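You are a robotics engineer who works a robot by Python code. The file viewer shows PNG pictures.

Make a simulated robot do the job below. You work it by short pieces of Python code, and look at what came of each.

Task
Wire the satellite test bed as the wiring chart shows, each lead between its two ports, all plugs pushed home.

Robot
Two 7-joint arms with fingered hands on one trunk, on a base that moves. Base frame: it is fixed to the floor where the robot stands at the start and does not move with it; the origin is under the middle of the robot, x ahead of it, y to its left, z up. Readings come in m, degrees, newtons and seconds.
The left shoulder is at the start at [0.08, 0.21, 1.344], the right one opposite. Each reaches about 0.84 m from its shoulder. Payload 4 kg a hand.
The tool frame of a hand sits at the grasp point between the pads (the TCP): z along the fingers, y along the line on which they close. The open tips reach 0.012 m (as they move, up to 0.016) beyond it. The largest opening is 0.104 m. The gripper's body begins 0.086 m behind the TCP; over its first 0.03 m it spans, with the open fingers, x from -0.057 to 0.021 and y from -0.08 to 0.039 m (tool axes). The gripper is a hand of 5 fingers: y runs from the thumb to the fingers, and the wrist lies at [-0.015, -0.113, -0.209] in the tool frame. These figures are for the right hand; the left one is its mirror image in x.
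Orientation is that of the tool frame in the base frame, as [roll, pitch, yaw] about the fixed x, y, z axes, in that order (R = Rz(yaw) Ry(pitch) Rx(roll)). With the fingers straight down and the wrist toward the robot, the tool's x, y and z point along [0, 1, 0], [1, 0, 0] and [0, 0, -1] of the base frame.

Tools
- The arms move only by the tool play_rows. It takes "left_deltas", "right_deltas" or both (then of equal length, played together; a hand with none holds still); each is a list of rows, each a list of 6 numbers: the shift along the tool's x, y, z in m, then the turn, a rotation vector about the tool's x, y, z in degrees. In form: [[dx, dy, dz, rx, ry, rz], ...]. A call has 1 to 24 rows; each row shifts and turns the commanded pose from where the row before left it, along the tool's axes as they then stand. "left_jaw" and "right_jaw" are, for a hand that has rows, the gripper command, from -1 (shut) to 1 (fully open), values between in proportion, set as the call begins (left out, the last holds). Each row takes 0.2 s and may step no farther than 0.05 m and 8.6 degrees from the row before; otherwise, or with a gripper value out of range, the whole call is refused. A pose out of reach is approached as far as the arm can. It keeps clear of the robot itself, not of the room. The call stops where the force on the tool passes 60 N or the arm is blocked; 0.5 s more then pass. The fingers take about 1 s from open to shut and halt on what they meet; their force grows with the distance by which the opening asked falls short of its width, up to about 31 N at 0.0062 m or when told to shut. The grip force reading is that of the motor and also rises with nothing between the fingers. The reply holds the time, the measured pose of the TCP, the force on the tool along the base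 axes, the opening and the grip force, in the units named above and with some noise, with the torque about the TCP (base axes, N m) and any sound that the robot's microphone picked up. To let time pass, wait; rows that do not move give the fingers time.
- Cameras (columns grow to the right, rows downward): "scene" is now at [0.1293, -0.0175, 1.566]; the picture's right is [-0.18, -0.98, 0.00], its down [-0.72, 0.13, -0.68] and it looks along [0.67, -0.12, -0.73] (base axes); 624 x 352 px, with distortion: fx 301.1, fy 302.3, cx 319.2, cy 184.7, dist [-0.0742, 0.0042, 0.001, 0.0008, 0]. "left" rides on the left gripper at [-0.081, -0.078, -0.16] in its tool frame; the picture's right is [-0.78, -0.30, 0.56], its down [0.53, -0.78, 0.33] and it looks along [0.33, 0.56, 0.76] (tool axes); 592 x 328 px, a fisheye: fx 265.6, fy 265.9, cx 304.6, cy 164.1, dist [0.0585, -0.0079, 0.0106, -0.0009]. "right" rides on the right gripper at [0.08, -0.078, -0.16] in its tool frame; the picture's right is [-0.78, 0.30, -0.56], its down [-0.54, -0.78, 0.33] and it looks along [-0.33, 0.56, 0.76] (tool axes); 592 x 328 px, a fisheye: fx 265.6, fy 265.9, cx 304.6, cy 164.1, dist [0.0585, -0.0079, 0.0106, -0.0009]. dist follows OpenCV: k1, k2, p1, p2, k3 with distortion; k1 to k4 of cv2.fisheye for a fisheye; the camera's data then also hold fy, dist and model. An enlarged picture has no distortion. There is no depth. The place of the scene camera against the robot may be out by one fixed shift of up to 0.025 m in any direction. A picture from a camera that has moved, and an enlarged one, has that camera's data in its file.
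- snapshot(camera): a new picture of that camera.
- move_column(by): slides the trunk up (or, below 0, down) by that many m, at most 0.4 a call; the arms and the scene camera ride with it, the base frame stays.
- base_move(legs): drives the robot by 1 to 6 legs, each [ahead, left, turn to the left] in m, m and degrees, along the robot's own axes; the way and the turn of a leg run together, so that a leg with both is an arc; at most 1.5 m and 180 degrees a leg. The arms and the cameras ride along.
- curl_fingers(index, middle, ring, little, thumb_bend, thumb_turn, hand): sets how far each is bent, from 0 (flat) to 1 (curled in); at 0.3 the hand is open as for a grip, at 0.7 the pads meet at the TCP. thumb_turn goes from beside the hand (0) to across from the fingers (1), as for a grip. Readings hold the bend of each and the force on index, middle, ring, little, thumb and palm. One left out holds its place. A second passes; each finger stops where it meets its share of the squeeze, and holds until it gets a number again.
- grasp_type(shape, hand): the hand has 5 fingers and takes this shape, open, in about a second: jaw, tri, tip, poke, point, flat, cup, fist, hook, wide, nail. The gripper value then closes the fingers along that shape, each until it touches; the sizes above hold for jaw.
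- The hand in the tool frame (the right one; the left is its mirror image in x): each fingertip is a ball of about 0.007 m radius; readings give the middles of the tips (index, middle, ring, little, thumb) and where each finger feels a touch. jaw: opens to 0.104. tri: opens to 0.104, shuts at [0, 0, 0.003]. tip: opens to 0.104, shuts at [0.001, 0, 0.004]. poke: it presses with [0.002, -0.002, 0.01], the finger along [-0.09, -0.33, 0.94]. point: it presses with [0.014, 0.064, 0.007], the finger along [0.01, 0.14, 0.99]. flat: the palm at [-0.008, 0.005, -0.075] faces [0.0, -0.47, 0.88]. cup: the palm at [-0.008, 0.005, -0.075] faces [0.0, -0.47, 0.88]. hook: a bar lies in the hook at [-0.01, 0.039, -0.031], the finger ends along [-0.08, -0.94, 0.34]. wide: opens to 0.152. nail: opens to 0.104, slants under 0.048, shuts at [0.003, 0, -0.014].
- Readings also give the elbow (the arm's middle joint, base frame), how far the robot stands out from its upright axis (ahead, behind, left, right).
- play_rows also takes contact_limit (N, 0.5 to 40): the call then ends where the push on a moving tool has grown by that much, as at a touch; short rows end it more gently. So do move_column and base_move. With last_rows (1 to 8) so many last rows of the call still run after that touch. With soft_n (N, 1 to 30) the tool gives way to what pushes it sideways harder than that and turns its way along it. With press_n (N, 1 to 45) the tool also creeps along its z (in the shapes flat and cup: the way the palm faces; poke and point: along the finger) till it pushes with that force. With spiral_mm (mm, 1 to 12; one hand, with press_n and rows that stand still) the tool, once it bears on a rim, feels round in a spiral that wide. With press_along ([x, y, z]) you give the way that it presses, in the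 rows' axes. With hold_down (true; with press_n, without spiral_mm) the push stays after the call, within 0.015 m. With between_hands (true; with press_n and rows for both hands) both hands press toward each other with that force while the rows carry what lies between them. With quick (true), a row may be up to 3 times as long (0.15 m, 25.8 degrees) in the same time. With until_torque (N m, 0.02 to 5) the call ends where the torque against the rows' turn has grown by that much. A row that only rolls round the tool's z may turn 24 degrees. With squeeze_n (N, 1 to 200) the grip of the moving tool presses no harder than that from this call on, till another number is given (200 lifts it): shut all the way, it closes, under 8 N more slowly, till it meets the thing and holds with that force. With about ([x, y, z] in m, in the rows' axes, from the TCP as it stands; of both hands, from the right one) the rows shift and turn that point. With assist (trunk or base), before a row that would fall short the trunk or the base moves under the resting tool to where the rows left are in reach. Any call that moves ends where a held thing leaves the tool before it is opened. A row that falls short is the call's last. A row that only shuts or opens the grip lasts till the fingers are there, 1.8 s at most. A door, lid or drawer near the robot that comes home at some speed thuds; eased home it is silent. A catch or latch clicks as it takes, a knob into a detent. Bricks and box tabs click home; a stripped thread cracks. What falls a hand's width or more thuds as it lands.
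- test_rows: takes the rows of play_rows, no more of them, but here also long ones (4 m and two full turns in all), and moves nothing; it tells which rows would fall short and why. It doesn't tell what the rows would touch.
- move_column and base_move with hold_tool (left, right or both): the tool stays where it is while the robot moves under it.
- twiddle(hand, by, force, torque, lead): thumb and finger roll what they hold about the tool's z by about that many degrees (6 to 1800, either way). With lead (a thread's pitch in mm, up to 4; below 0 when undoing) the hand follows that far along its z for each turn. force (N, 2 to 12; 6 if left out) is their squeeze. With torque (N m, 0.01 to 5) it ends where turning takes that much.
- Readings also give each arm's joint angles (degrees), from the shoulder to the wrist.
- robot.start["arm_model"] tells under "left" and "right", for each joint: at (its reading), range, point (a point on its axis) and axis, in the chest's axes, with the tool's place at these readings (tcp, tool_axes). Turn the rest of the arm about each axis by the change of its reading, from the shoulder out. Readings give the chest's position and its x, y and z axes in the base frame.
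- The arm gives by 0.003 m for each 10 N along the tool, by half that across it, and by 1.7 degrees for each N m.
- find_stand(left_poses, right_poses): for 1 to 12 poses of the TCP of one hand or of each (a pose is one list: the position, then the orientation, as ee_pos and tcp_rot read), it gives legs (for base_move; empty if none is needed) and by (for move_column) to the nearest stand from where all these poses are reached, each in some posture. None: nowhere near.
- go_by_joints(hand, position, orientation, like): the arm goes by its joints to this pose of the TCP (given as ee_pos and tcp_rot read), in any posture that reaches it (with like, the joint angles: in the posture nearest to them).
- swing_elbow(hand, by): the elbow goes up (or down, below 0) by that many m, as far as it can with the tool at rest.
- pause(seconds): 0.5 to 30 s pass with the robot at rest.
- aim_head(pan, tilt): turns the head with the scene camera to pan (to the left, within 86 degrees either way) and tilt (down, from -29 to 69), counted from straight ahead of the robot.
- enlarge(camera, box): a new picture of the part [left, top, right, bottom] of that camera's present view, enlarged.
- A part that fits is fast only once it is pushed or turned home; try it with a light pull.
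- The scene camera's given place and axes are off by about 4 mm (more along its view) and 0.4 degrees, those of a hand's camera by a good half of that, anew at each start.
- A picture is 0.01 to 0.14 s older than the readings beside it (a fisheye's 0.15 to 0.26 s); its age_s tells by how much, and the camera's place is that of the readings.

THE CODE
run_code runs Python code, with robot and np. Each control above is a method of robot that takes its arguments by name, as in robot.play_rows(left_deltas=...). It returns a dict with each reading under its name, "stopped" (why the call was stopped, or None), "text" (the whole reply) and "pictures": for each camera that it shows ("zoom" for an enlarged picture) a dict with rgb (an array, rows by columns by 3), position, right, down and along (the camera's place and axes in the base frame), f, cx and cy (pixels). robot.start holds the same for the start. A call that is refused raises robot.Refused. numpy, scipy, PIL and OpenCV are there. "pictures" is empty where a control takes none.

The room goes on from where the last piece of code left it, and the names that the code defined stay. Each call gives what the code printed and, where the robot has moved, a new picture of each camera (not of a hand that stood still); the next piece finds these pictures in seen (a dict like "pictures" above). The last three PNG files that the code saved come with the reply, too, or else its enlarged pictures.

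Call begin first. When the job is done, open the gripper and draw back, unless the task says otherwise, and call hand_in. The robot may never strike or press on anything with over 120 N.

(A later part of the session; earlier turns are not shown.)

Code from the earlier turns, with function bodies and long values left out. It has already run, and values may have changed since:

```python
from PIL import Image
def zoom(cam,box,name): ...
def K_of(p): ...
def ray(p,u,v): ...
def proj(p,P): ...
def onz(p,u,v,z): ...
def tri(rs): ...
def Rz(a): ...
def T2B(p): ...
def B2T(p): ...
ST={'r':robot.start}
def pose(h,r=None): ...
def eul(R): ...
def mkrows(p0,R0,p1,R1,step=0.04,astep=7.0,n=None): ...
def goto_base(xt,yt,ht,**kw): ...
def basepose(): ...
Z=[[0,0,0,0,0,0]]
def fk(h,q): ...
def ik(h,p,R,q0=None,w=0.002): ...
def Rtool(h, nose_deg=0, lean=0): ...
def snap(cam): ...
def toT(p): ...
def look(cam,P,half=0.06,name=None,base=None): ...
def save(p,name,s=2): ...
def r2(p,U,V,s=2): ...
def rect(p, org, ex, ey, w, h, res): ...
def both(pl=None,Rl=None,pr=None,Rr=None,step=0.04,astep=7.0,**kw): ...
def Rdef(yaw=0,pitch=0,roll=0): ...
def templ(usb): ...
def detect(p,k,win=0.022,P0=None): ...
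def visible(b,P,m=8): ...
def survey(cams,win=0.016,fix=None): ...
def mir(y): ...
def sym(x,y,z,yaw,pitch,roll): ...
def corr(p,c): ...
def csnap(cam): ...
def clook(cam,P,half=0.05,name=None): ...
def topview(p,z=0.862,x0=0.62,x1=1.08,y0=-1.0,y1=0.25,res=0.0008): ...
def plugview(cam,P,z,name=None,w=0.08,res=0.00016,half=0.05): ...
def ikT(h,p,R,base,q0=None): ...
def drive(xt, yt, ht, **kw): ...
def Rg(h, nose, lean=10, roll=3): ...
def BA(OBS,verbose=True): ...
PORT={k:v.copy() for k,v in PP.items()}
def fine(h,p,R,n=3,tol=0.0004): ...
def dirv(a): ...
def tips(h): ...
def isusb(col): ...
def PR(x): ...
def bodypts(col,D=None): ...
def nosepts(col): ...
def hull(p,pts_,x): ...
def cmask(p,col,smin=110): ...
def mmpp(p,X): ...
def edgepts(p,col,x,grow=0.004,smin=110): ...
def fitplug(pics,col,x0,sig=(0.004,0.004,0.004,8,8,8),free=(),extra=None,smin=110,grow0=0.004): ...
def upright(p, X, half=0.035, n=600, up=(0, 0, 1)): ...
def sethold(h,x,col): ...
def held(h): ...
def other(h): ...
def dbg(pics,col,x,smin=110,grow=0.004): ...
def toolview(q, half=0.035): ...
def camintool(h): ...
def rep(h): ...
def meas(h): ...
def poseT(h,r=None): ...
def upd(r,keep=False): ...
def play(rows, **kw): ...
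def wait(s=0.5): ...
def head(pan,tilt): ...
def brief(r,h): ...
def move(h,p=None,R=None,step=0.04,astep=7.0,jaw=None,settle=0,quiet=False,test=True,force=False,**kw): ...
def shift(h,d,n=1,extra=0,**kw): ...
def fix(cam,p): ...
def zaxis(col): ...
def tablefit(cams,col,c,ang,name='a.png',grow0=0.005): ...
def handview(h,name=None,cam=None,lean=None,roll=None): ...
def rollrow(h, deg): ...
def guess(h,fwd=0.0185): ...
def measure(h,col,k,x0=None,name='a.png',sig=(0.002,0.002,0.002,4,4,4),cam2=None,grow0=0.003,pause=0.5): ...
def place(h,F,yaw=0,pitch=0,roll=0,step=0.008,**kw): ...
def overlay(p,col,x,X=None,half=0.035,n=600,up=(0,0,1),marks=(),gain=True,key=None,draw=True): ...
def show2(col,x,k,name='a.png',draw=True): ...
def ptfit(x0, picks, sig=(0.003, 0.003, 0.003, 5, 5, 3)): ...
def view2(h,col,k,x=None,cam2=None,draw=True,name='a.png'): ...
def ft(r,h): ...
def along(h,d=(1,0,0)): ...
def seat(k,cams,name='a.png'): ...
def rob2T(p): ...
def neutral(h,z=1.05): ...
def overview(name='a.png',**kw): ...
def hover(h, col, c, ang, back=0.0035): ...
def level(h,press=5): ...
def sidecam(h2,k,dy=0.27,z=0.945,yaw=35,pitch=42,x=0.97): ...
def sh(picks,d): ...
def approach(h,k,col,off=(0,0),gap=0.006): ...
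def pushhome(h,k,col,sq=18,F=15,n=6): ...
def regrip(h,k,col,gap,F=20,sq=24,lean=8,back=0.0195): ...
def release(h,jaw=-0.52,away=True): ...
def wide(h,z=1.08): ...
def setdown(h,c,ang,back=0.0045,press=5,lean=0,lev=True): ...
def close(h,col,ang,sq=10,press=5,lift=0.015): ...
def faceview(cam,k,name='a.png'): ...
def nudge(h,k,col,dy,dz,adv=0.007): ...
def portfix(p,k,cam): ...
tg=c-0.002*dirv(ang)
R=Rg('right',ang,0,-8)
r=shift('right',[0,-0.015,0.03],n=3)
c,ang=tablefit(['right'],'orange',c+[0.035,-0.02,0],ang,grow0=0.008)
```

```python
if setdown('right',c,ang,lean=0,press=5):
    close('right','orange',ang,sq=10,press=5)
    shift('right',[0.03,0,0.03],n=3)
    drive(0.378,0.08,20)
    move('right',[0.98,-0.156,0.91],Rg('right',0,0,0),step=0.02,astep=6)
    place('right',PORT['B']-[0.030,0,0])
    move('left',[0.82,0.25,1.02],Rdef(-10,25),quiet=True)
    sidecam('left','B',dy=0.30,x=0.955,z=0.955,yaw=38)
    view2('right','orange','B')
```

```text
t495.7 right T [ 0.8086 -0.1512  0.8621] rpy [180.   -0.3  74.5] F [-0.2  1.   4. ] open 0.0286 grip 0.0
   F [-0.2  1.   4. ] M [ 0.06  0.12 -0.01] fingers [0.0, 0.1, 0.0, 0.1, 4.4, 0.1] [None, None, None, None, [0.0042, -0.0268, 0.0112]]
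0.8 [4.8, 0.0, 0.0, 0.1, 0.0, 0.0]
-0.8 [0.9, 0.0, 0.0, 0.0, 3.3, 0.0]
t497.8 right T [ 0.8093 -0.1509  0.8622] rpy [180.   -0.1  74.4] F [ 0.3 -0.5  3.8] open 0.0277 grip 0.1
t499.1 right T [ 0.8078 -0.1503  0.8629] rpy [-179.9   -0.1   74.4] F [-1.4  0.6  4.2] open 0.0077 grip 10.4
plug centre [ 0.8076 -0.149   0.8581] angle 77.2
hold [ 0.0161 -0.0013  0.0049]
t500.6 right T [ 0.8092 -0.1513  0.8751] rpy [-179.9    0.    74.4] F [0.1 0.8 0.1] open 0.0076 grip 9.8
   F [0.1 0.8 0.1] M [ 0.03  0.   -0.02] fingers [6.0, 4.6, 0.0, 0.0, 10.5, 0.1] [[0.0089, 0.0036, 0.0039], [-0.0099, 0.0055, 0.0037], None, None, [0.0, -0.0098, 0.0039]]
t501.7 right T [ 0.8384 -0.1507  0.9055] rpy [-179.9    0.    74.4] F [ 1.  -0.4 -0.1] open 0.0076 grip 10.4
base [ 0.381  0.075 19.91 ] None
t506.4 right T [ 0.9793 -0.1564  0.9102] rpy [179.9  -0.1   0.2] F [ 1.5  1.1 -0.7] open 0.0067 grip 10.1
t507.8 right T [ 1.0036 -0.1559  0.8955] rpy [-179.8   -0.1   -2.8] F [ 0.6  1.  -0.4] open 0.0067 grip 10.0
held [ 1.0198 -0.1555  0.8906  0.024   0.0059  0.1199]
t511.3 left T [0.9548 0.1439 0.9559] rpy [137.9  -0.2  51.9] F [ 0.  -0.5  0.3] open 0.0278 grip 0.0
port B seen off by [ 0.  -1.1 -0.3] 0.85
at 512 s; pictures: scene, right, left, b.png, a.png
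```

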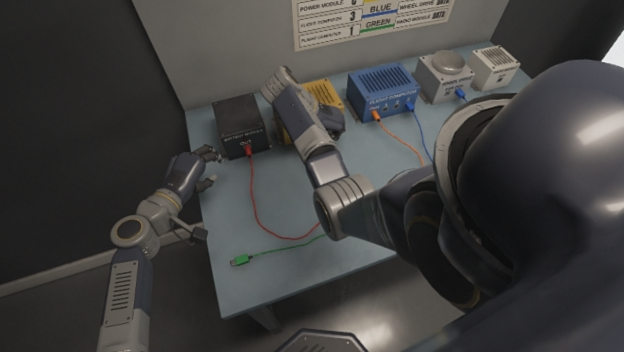

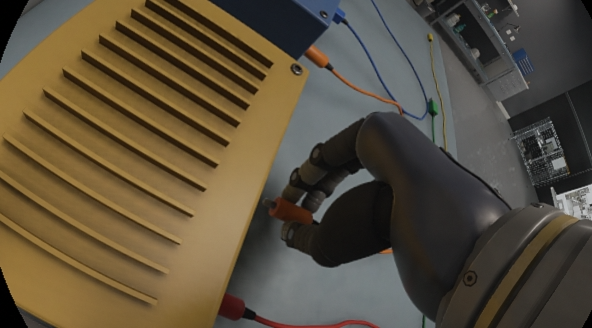

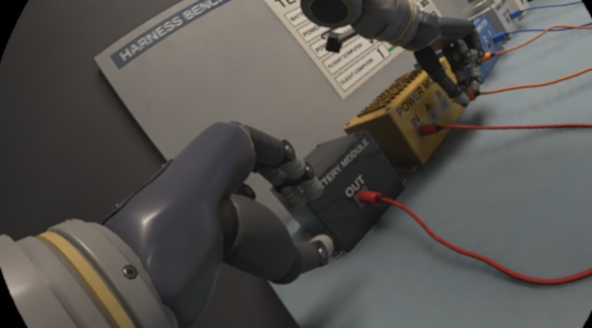

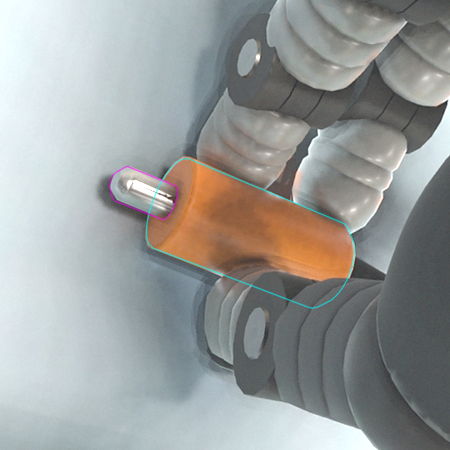

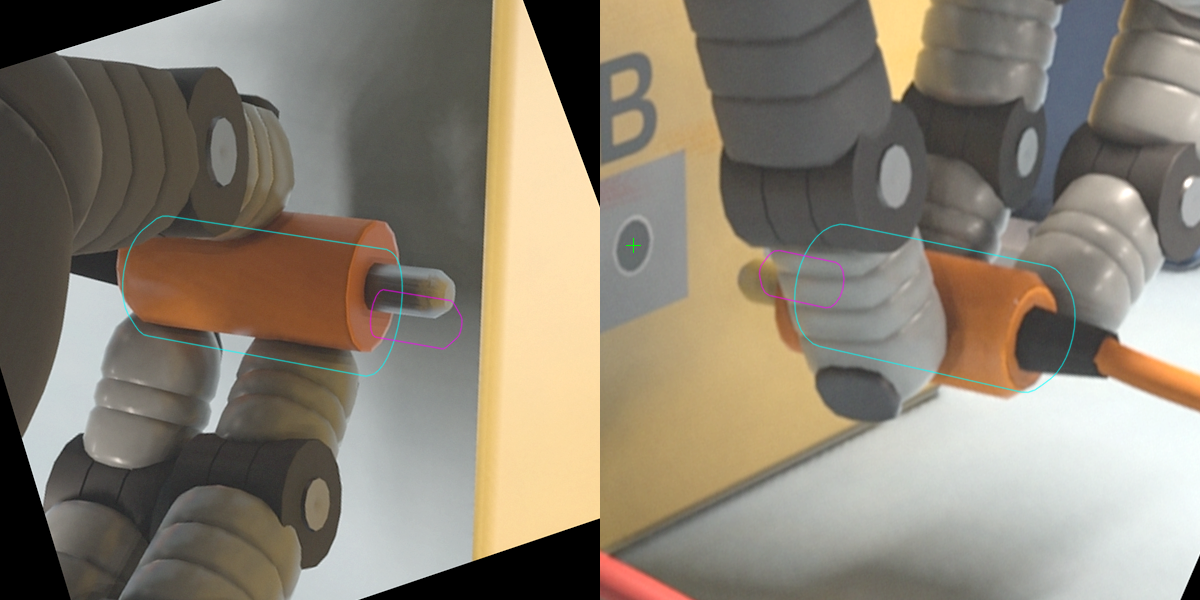

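```python
x=ptfit(held('right'),[(9.5,(447,294)),(0,(372,286)),(-30.3,(140,260)),(9.5,(746,280)),(-30.3,(1030,340)),(-40,(1105,357))])
print(x,(x[:3]-PORT['B'])*1000)
sethold('right',x,'orange')
approach('right','B','orange')
wait(0.5);faceview('left','B')
```

```text
resid mm [ 0.7  0.   0.3 -0.3  0.4 -0.9  0.3 -0.5  0.7 -0.2  0.6 -0.3]
[ 1.0194 -0.1518  0.891   1.7803  0.7164  0.1199] [-30.4543   3.9336   0.8973]
t513.7 right T [ 1.0182 -0.1596  0.8949] rpy [-179.8    0.5   -4.7] F [ 0.4  0.5 -0.8] open 0.0081 grip 9.9
held [ 1.034  -0.156   0.8903 -0.1224  0.1299  0.012 ]
STOPPED: stopped in row 10 (right hand): the force on the tool changed by as much as was asked; the commanded pose now lies on the row's line, as far along as the tool got
t516.5 right T [ 1.0269 -0.1584  0.894 ] rpy [-179.8    0.5   -4.7] F [-1.  -0.  -0.3] open 0.0077 grip 10.3
   F [-1.  -0.  -0.3] M [-0.01  0.03  0.02] fingers [6.3, 4.1, 0.0, 0.1, 10.5, 0.0] [[0.0071, 0.0045, 0.0046], [-0.0087, 0.0059, 0.005], None, None, [-0.001, -0.0102, 0.0029]]
depth of the tip (mm) 2.4
at 517 s; pictures: scene, right, a.png
```

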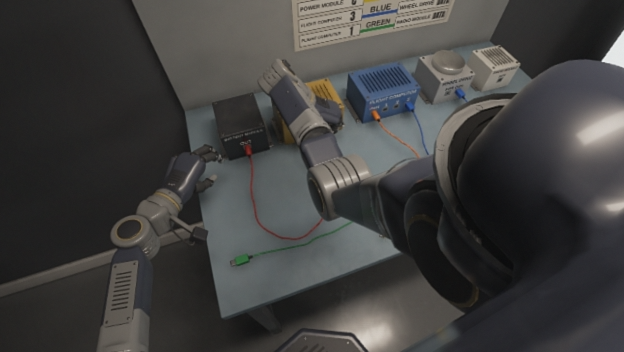

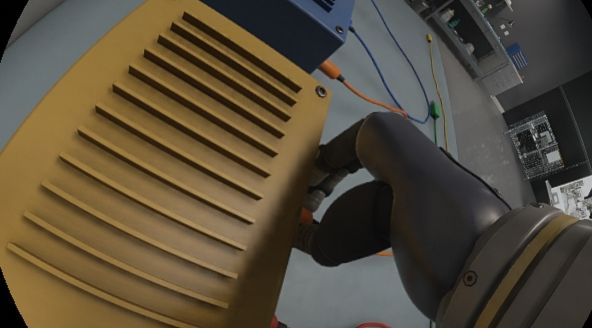

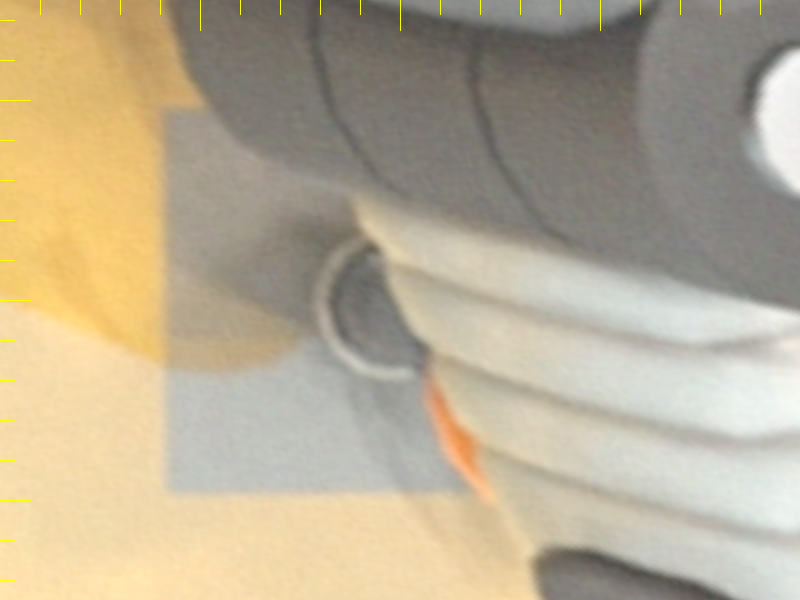

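```python
r=pushhome('right','B','orange',sq=25,F=18,n=9)
release('right')
seat('B',['left','right'],'b.png')
seat('IN',['left','right'],'a.png')
```

```text
SOUND heard snap
t520.1 right T [ 1.0331 -0.159   0.8938] rpy [179.9   1.   -5.2] F [-13.4  -0.9   0.8] open 0.004 grip 25.6
   F [-13.4  -0.9   0.8] M [-0.03 -0.16 -0.08] fingers [20.8, 10.7, 0.0, 0.0, 27.6, 0.0] [[0.0109, 0.0035, 0.0047], [-0.0079, 0.0045, 0.0051], None, None, [0.0001, -0.0096, 0.0039]]
gap to the face (mm) 0.9 snap
t520.9 right T [ 1.0331 -0.1583  0.895 ] rpy [180.    0.9  -4.8] F [-6.8  1.4  0.4] open 0.0029 grip 24.9
t521.8 right T [ 1.0319 -0.1588  0.8949] rpy [-179.9    0.8   -4.7] F [-4.   2.  -0.3] open 0.0029 grip 24.5
   F [ 0.  -0.2  0. ] M [-0.01 -0.03  0.  ] fingers [0.0, 0.0, 0.0, 0.0, 0.0, 0.0] None
t525.7 right T [ 1.0245 -0.1586  0.9163] rpy [-179.8    0.8   -4.6] F [ 0.6 -0.3  0.2] open 0.026 grip 0.1
t526.7 right T [ 0.9697 -0.1586  0.9464] rpy [-179.8    0.7   -4.6] F [ 0.6 -0.1  0.4] open 0.026 grip 0.1
at 527 s; pictures: scene, right, b.png, a.png
```

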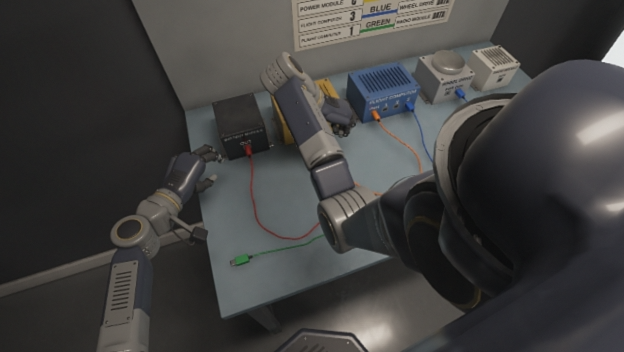

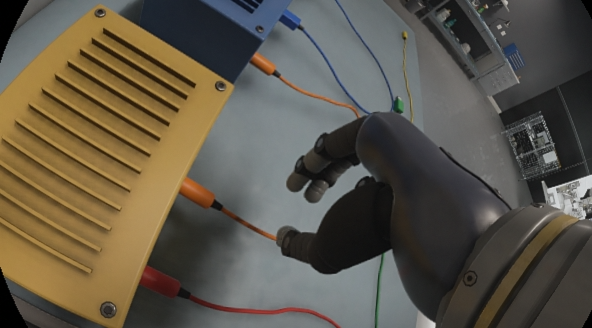

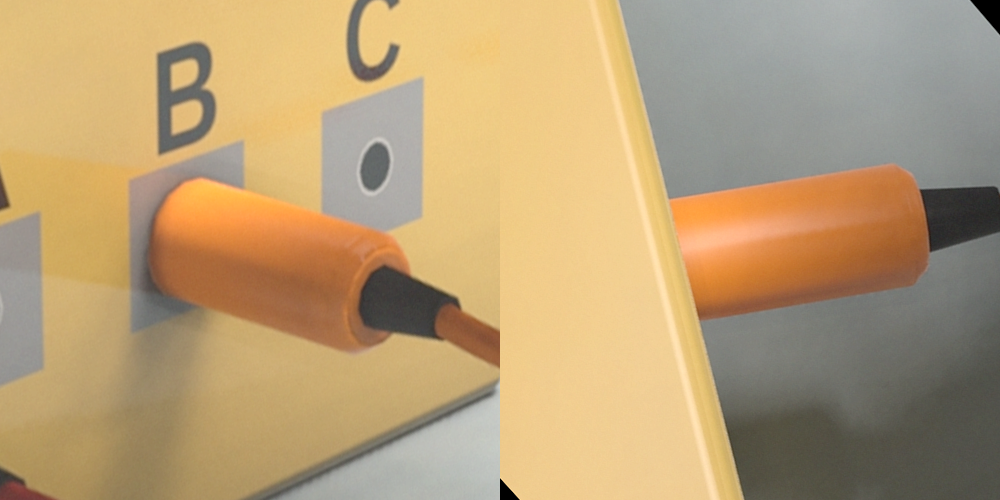

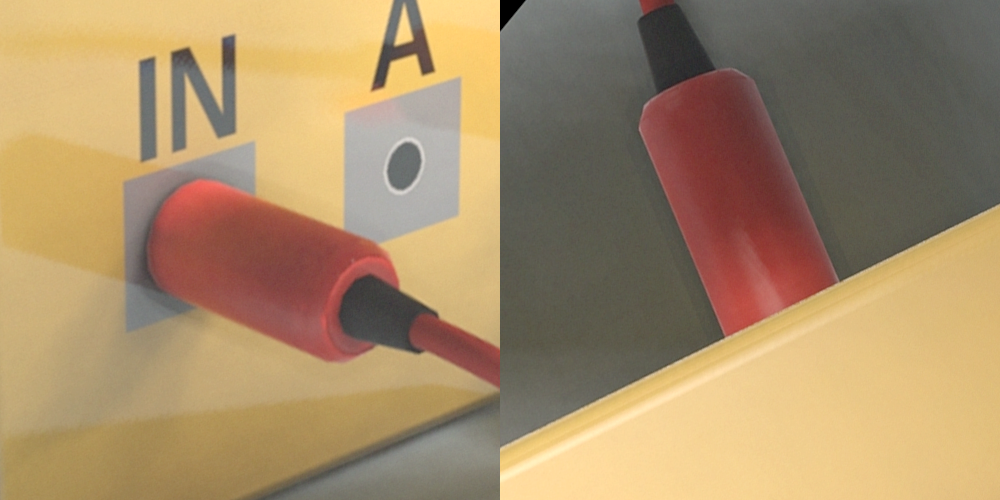

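```python
wide('left');wide('right')
drive(0.34,-0.25,0);head(0,58)
overview()
```

```text
base [ 0.34  -0.246  0.246] None
at 543 s; pictures: scene, right, left, a.png
```

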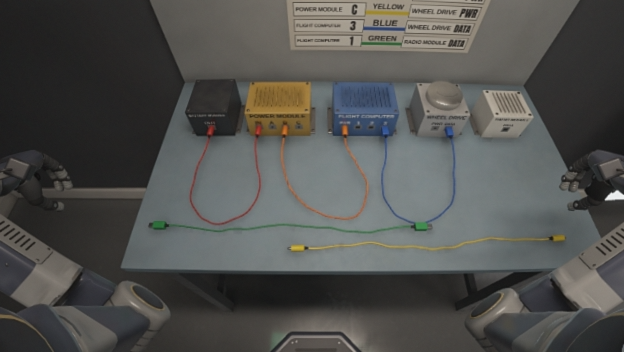

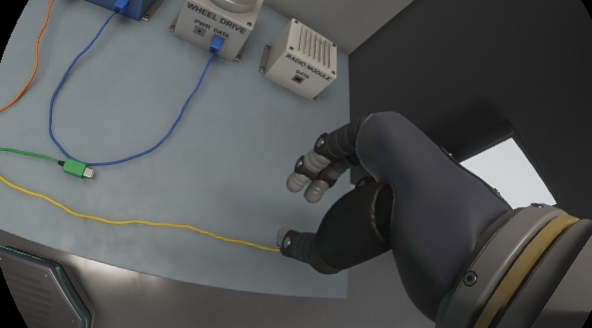

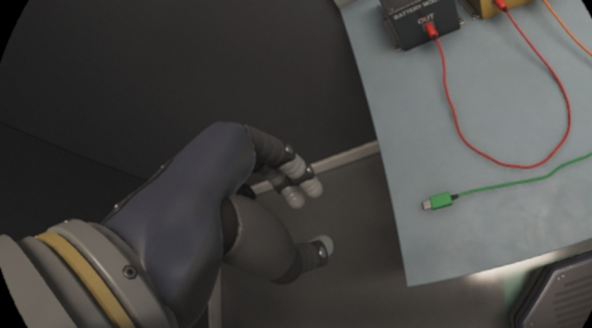

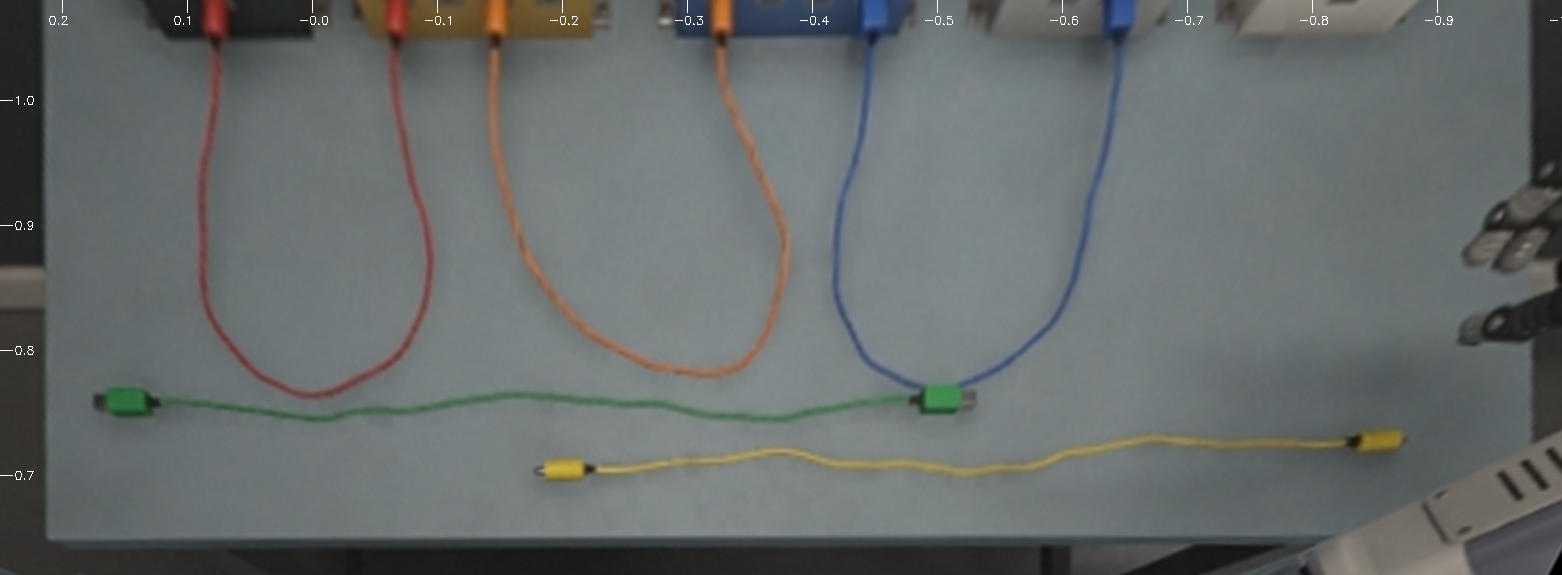

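```python
neutral('right');neutral('left')
drive(0.33,0.30,20);head(-40,58)
c,ang=hover('right','green',(0.758,0.149),90)
if setdown('right',c,ang,lean=3,press=3):
    close('right','green',ang,sq=14,press=3)
    shift('right',[-0.005,0.10,0.005],n=10)
```

```text
t545.1 right T [ 0.7605 -0.5138  1.0504] rpy [180.   -0.1  90.2] F [-0.2 -0.1  0.5] open 0.026 grip 0.0
t546.8 left T [0.7593 0.0251 1.0501] rpy [-179.9   -0.1   90.3] F [-0.6 -0.   0. ] open 0.0278 grip 0.1
base [ 0.331  0.304 20.02 ] None
t555.5 right T [0.7579 0.1287 0.8941] rpy [-179.9    0.1   90.2] F [ 0.8 -0.2 -0.4] open 0.0276 grip 0.1
plug centre [0.7587 0.1427 0.8577] angle 90.5
t560.3 right T [0.7586 0.1379 0.8618] rpy [179.8  -2.9  90.5] F [-0.4  0.2  2.9] open 0.028 grip 0.1
   F [-0.4  0.2  2.9] M [ 0.03  0.01 -0.03] fingers [0.0, 2.7, 0.0, 0.0, 0.7, 0.0] [None, [-0.0135, 0.0178, 0.0109], None, None, [0.0036, -0.0259, 0.012]]
t560.3 right T [0.7586 0.1379 0.8618] rpy [179.8  -2.9  90.5] F [-0.4  0.2  2.9] open 0.028 grip 0.1
t561.6 right T [0.7586 0.1378 0.8618] rpy [179.9  -2.9  90.5] F [-0.7  0.4  3.1] open 0.0135 grip 14.0
plug centre [0.7586 0.1426 0.8577] angle 95.1
hold [ 0.0195 -0.0012  0.0051]
t563.2 right T [0.7581 0.1377 0.8763] rpy [180.   -3.   90.4] F [ 0.9  0.3 -0.7] open 0.0129 grip 14.6
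   F [ 0.9  0.3 -0.7] M [ 0.03 -0.01 -0.03] fingers [7.2, 6.3, 0.0, 0.1, 13.5, 0.0] [[0.0085, 0.0068, 0.0038], [-0.0089, 0.0073, 0.0025], None, None, [0.0001, -0.0113, 0.0031]]
t565.6 right T [0.7533 0.2382 0.881 ] rpy [180.   -2.9  90.5] F [-0.2 -0.3 -0.3] open 0.0128 grip 13.9
at 566 s; pictures: scene, right, left, a.png, b.png
```

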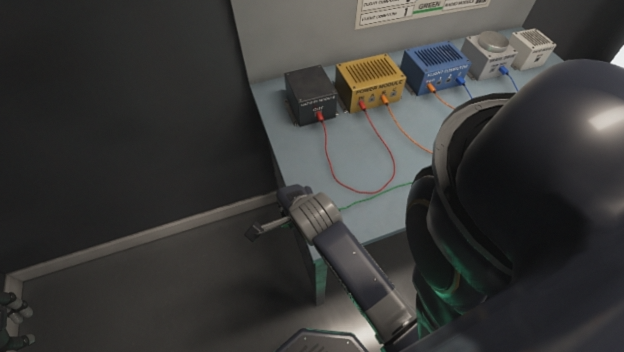

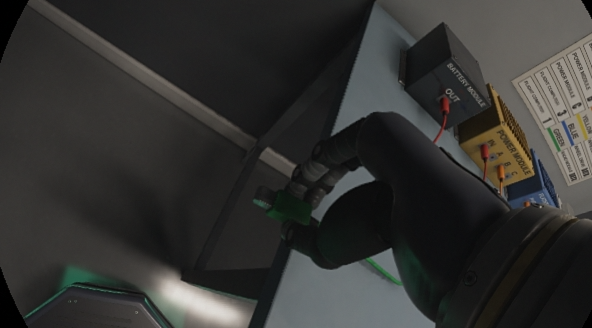

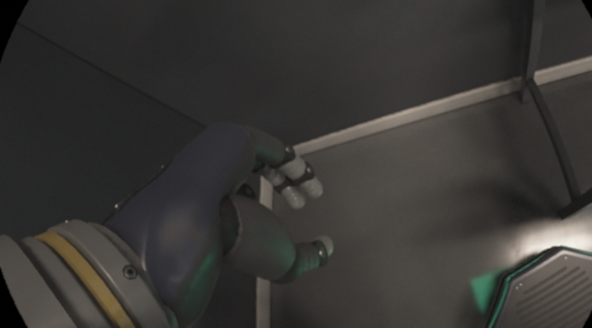

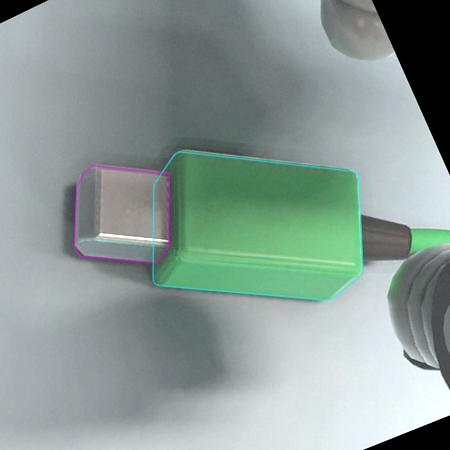

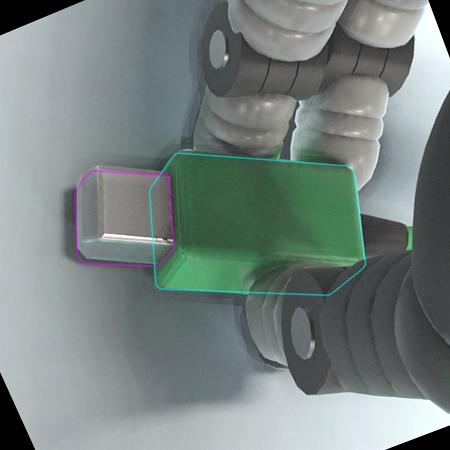

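```python
move('right',[0.78,0.20,0.96],Rg('right',88,3,0),step=0.02)
move('right',[0.84,0.10,1.08],Rg('right',75,3,0),step=0.02)
drive(0.40,-0.06,20)
move('right',[0.96,-0.30,1.10],Rg('right',55,3,0),step=0.02)
move('left',[0.86,0.02,1.04],Rdef(-20,20),quiet=True)
head(-35,58);wait(0.5)
Image.fromarray(snap('left')['rgb']).resize((1184,656),Image.BICUBIC).save('a.png')
```

```text
t567.0 right T [0.7807 0.1989 0.9604] rpy [180.   -3.   87.9] F [ 0.7 -0.2 -0.6] open 0.0128 grip 14.4
t569.3 right T [0.8407 0.1003 1.0803] rpy [-179.8   -3.1   75.1] F [-0.3  0.2  0. ] open 0.0128 grip 13.9
base [ 0.401 -0.058 20.02 ] None
t573.1 right T [ 0.9595 -0.3036  1.0991] rpy [180.   -2.9  54.7] F [0.4 0.4 0. ] open 0.0123 grip 13.8
at 578 s; pictures: scene, right, left, a.png
```

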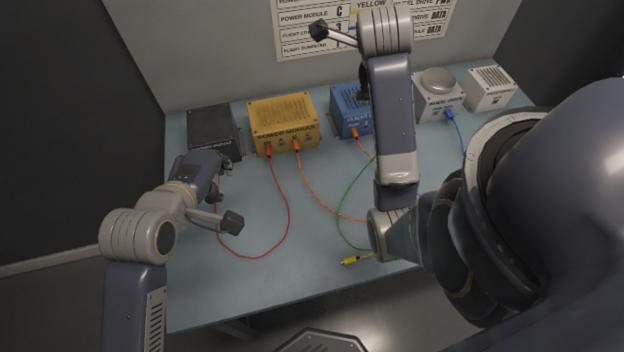

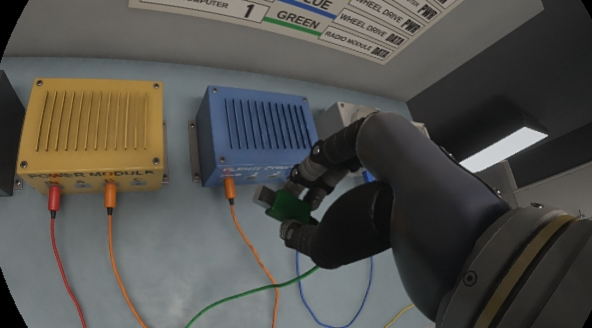

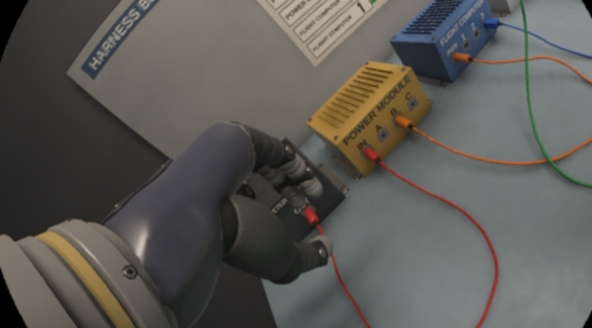

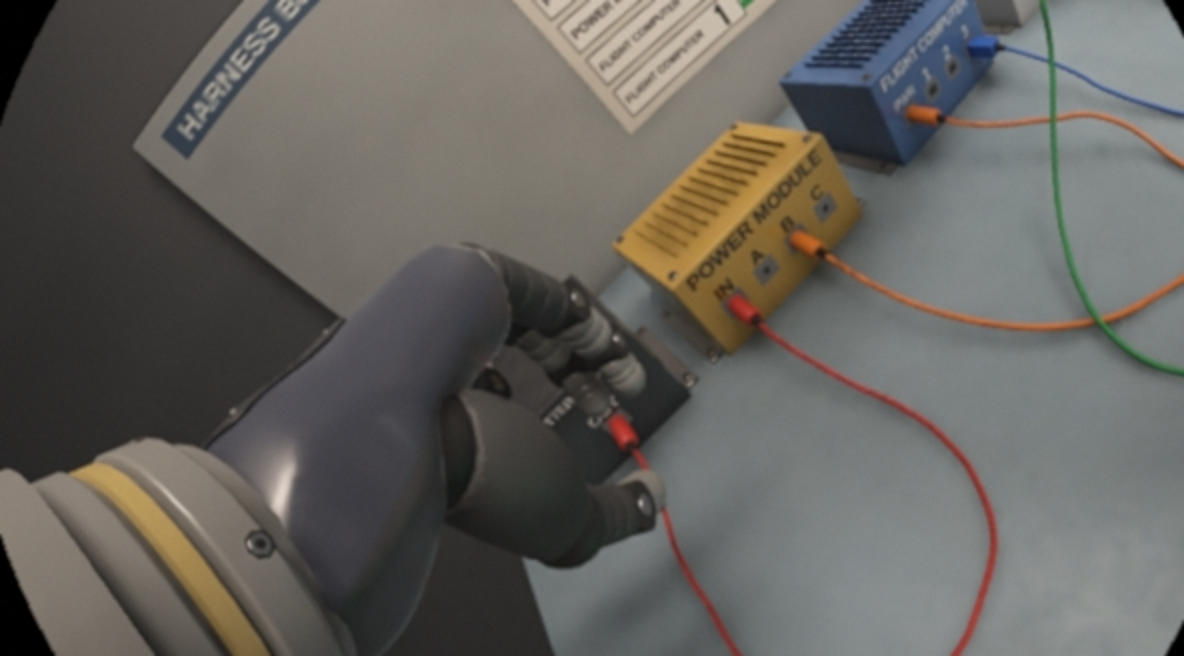

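```python
move('right',[0.975,-0.365,0.98],Rg('right',30,3,0),step=0.015)
move('right',[0.985,-0.365,0.915],Rg('right',0,3,0),step=0.015,astep=6)
place('right',PORT['F1']-[0.034,0,0])
sidecam('left','F1',dy=0.28,x=0.965,z=0.975)
view2('right','green','F1')
print(ST['r']['right_joint angles'])
```

```text
t579.9 right T [ 0.9755 -0.3642  0.9796] rpy [-179.9   -3.3   30.2] F [0.5 0.7 0.1] open 0.0115 grip 14.4
t582.0 right T [ 0.9852 -0.3648  0.9159] rpy [-179.9   -2.9    0.2] F [ 0.2  0.2 -0.2] open 0.0115 grip 13.7
t583.0 right T [ 0.9965 -0.3619  0.8954] rpy [179.8  -2.8  -4.7] F [ 0.  -0.2 -1.2] open 0.0115 grip 14.2
held [ 1.0163 -0.3624  0.8913 -0.1347 -0.0695 -0.1146]
t584.7 left T [ 0.9662 -0.0827  0.9746] rpy [138.1  -0.1  55. ] F [-0.7 -0.5  0.4] open 0.0278 grip 0.0
port F1 seen off by [ 0.   1.2 -1.2] 0.92
[22.8, 30.5, -1.0, 61.6, -36.8, -90.9, 92.9]
at 585 s; pictures: scene, right, left, a.png
```

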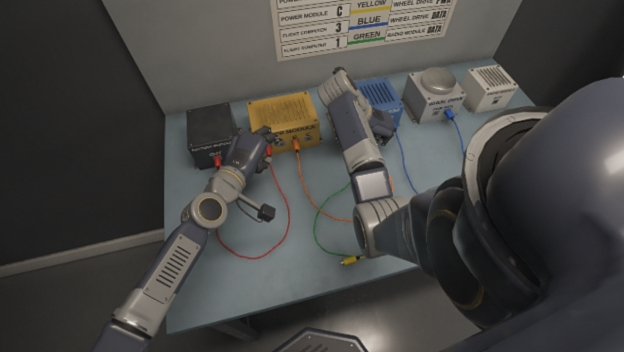

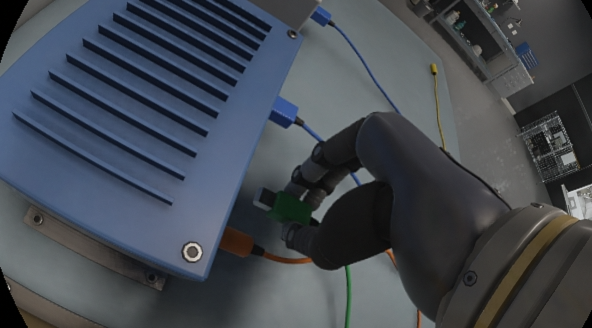

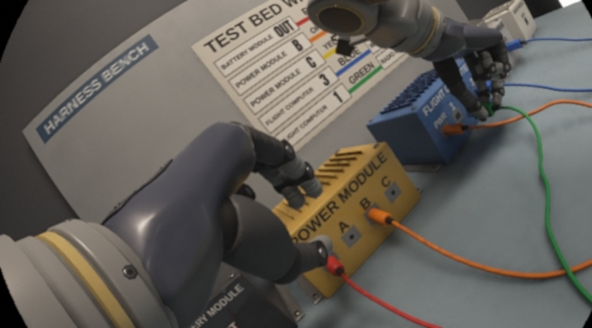

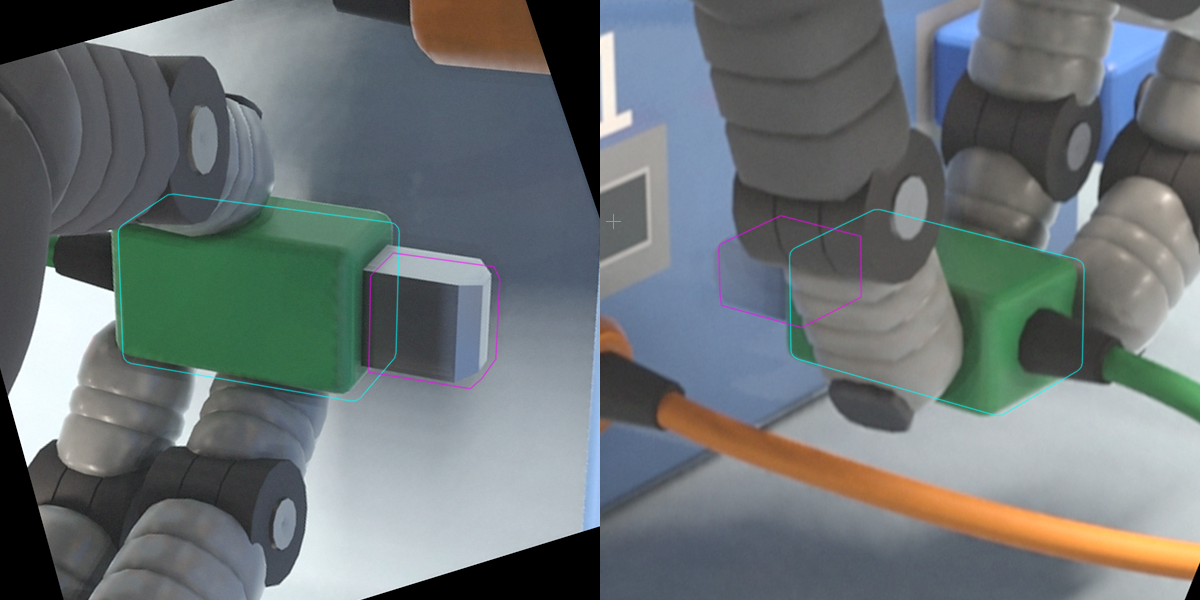

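```python
approach('right','F1','green',off=(-0.0022,-0.0004))
wait(0.5);faceview('left','F1')
```

```text
t586.4 right T [ 1.0114 -0.3644  0.8952] rpy [179.8  -2.8  -4.8] F [ 0.1 -1.  -0.7] open 0.0118 grip 13.7
held [ 1.0311 -0.3649  0.8911 -0.1947 -0.0695 -0.1146]
t588.7 right T [ 1.0213 -0.3643  0.8952] rpy [179.7  -2.8  -4.7] F [-1.   1.2 -0.1] open 0.0121 grip 14.0
   F [-1.   1.2 -0.1] M [-0.01  0.03  0.02] fingers [7.9, 5.5, 0.0, 0.1, 14.0, 0.0] [[0.0078, 0.0071, 0.0042], [-0.0093, 0.0085, 0.0037], None, None, [-0.0003, -0.0105, 0.0023]]
depth of the tip (mm) 4.0
at 589 s; pictures: scene, right, a.png
```

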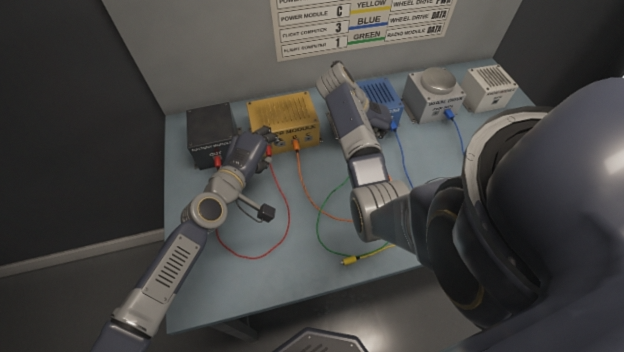

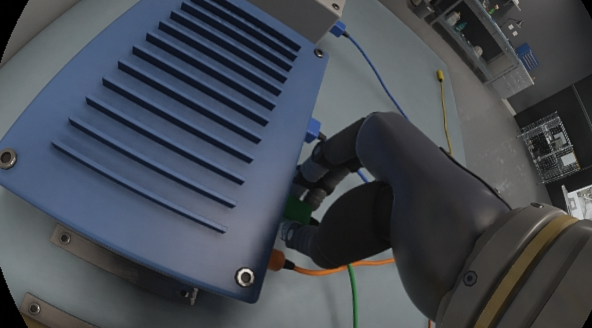

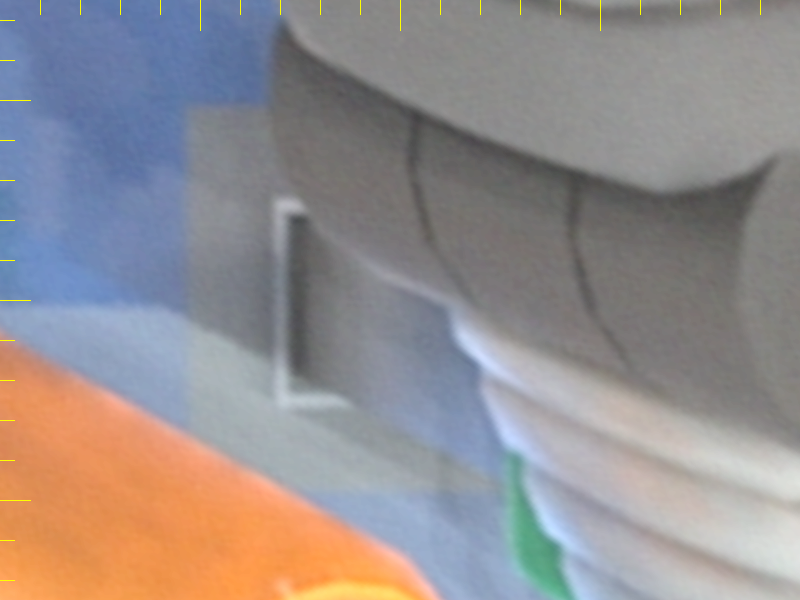

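```python
r=pushhome('right','F1','green',sq=25,F=18,n=12)
release('right',jaw=-0.55)
seat('F1',['left','right'],'b.png')
wide('left');wide('right')
drive(0.34,-0.45,0);head(0,58)
overview()
```

```text
SOUND heard snap
t592.7 right T [ 1.036  -0.3637  0.8951] rpy [179.6  -2.2  -5. ] F [-17.   -0.4   1.6] open 0.0094 grip 25.6
   F [-17.   -0.4   1.6] M [-0.02  0.06  0.02] fingers [13.0, 12.2, 0.1, 0.0, 24.7, 0.0] [[0.0063, 0.0071, 0.0039], [-0.0119, 0.0077, 0.0045], None, None, [-0.0038, -0.0094, 0.0034]]
gap to the face (mm) -5.7 snap
t593.6 right T [ 1.035  -0.3644  0.8946] rpy [179.7  -2.5  -4.9] F [-10.9  -1.2   0.1] open 0.0094 grip 24.8
t594.5 right T [ 1.0331 -0.3649  0.8944] rpy [179.7  -2.6  -4.7] F [-6.9 -0.5 -0.6] open 0.0093 grip 25.2
t595.4 right T [ 1.0341 -0.364   0.895 ] rpy [179.8  -2.9  -4.4] F [-2.5  0.5 -1. ] open 0.0093 grip 25.2
   F [-0.4 -0.3  0.7] M [-0.01 -0.02 -0.03] fingers [0.1, 0.0, 0.0, 0.0, 0.0, 0.0] None
t598.5 right T [ 1.0259 -0.3638  0.9174] rpy [179.7  -2.9  -4.7] F [1.2 0.4 0.8] open 0.0243 grip 0.0
t599.4 right T [ 0.9708 -0.3636  0.9475] rpy [179.7  -3.   -4.8] F [0.  0.  0.5] open 0.0243 grip 0.0
base [ 0.335 -0.456  0.24 ] None
at 616 s; pictures: scene, right, left, b.png, a.png
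```

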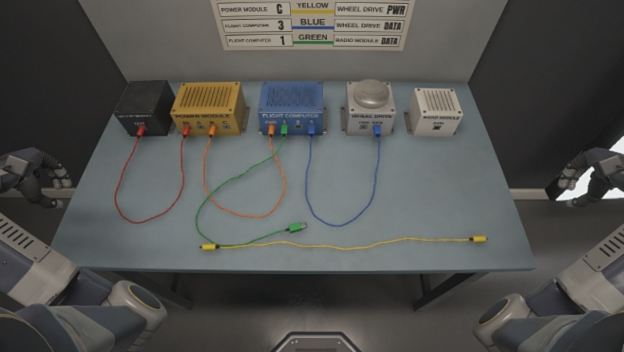

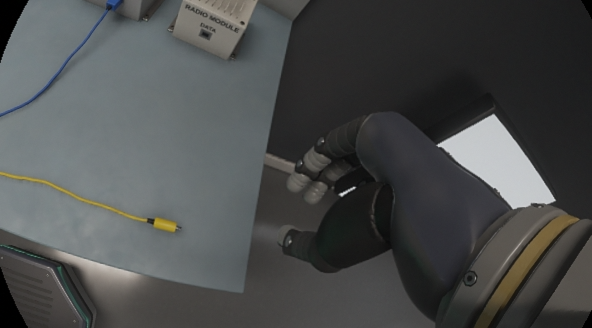

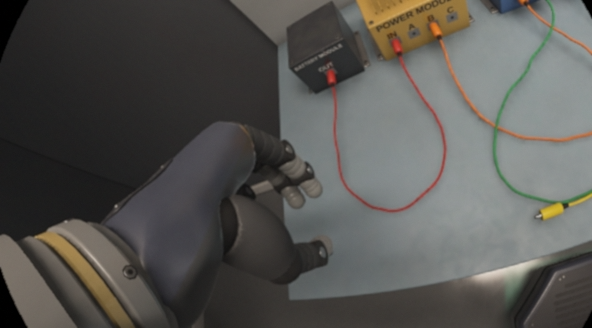

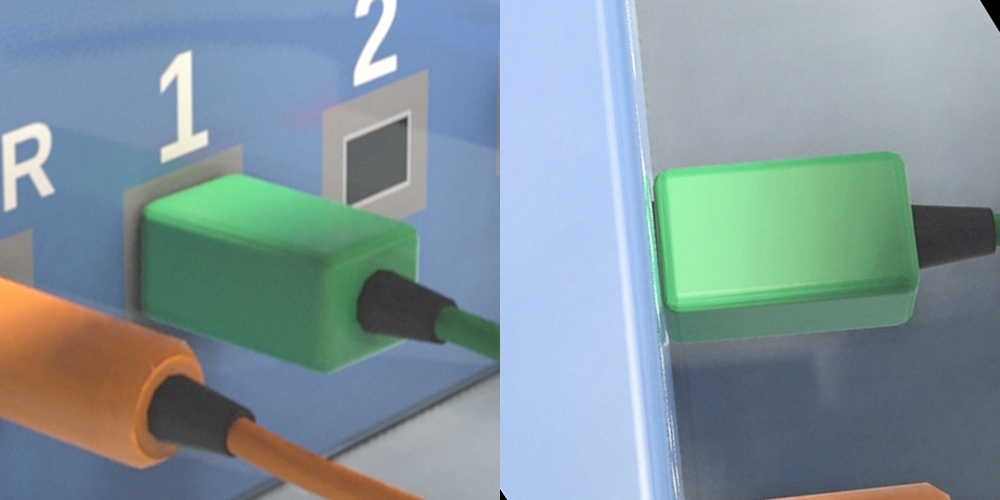

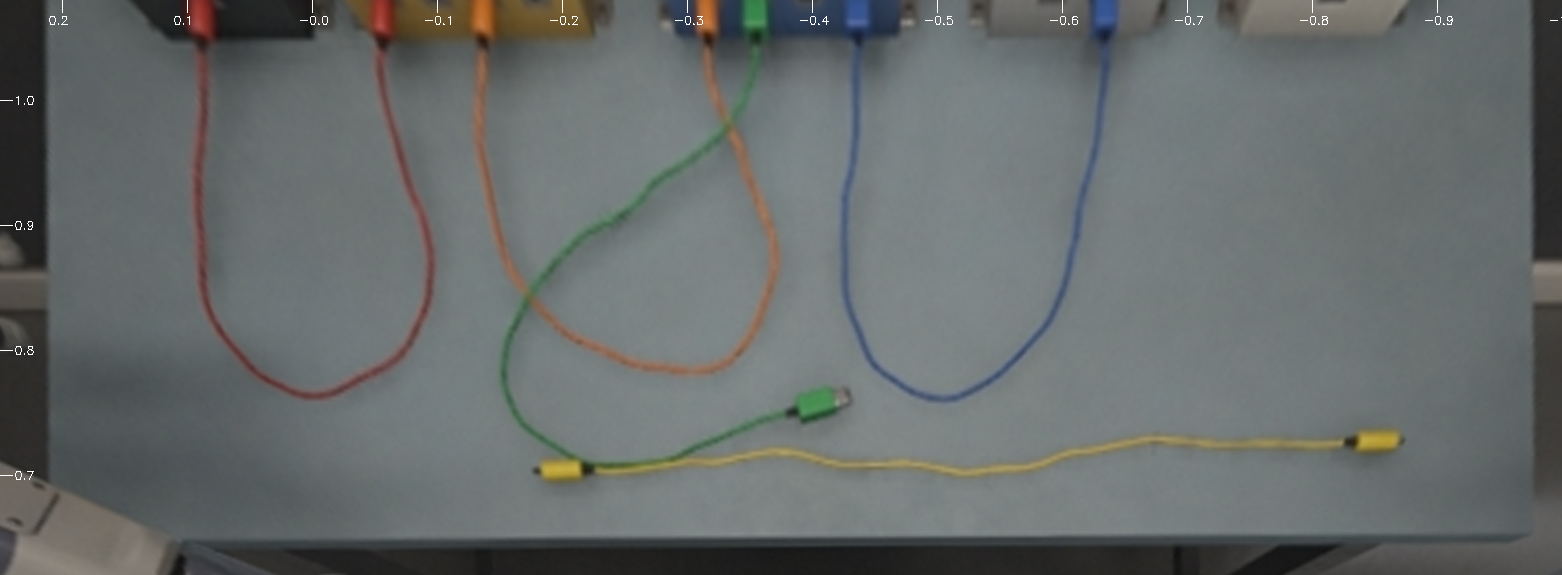

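```python
neutral('left');neutral('right')
drive(0.33,-0.60,-20);head(40,58)
c,ang=hover('left','green',(0.756,-0.403),-76)
if setdown('left',c,ang,lean=3,press=3):
    close('left','green',ang,sq=14,press=3)
```

```text
t617.8 left T [ 0.7527 -0.1839  1.0492] rpy [-179.9   -0.1   90.2] F [-1.1  0.4  0.8] open 0.0278 grip 0.1
t619.6 right T [ 0.7566 -0.7241  1.0504] rpy [179.9   0.1  90.3] F [-1.   0.3  0.3] open 0.0243 grip 0.2
base [  0.333  -0.599 -20.195] None
t627.7 left T [ 0.7508 -0.3839  0.8945] rpy [180.   -0.1 103.9] F [ 1.1 -0.3 -0.1] open 0.0278 grip 0.1
plug centre [ 0.7538 -0.4032  0.8577] angle -74.0
t632.2 left T [ 0.7523 -0.3991  0.8621] rpy [-179.4    2.9  106.2] F [0.8 0.2 4. ] open 0.0281 grip 0.1
   F [0.8 0.2 4. ] M [ 0.05 -0.1  -0.02] fingers [0.0, 3.0, 0.0, 0.0, 0.1, 0.0] [None, [0.0135, 0.0189, 0.0113], None, None, None]
-0.8 [0.0, 2.9, 0.0, 0.0, 0.1, 0.1]
-0.8 [0.0, 2.2, 0.0, 0.0, 1.2, 0.0]
t633.9 left T [ 0.7518 -0.3993  0.8617] rpy [178.9   3.1 106. ] F [-0.3  0.1  3.3] open 0.0285 grip 0.1
t635.2 left T [ 0.7523 -0.3992  0.862 ] rpy [179.1   2.9 105.9] F [-1.3 -0.1  3.2] open 0.0132 grip 14.0
plug centre [ 0.7506 -0.4054  0.8577] angle -77.5
hold [-0.0202 -0.0044  0.0052]
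t636.6 left T [ 0.7521 -0.3989  0.8768] rpy [179.1   2.9 105.9] F [-0.1  0.6 -0.2] open 0.0126 grip 14.4
   F [-0.1  0.6 -0.2] M [ 0.   -0.02  0.02] fingers [7.2, 6.3, 0.0, 0.0, 13.6, 0.0] [[-0.0095, 0.0076, 0.0034], [0.0085, 0.008, 0.0036], None, None, [0.0004, -0.011, 0.003]]
at 637 s; pictures: scene, right, left, a.png, b.png
```

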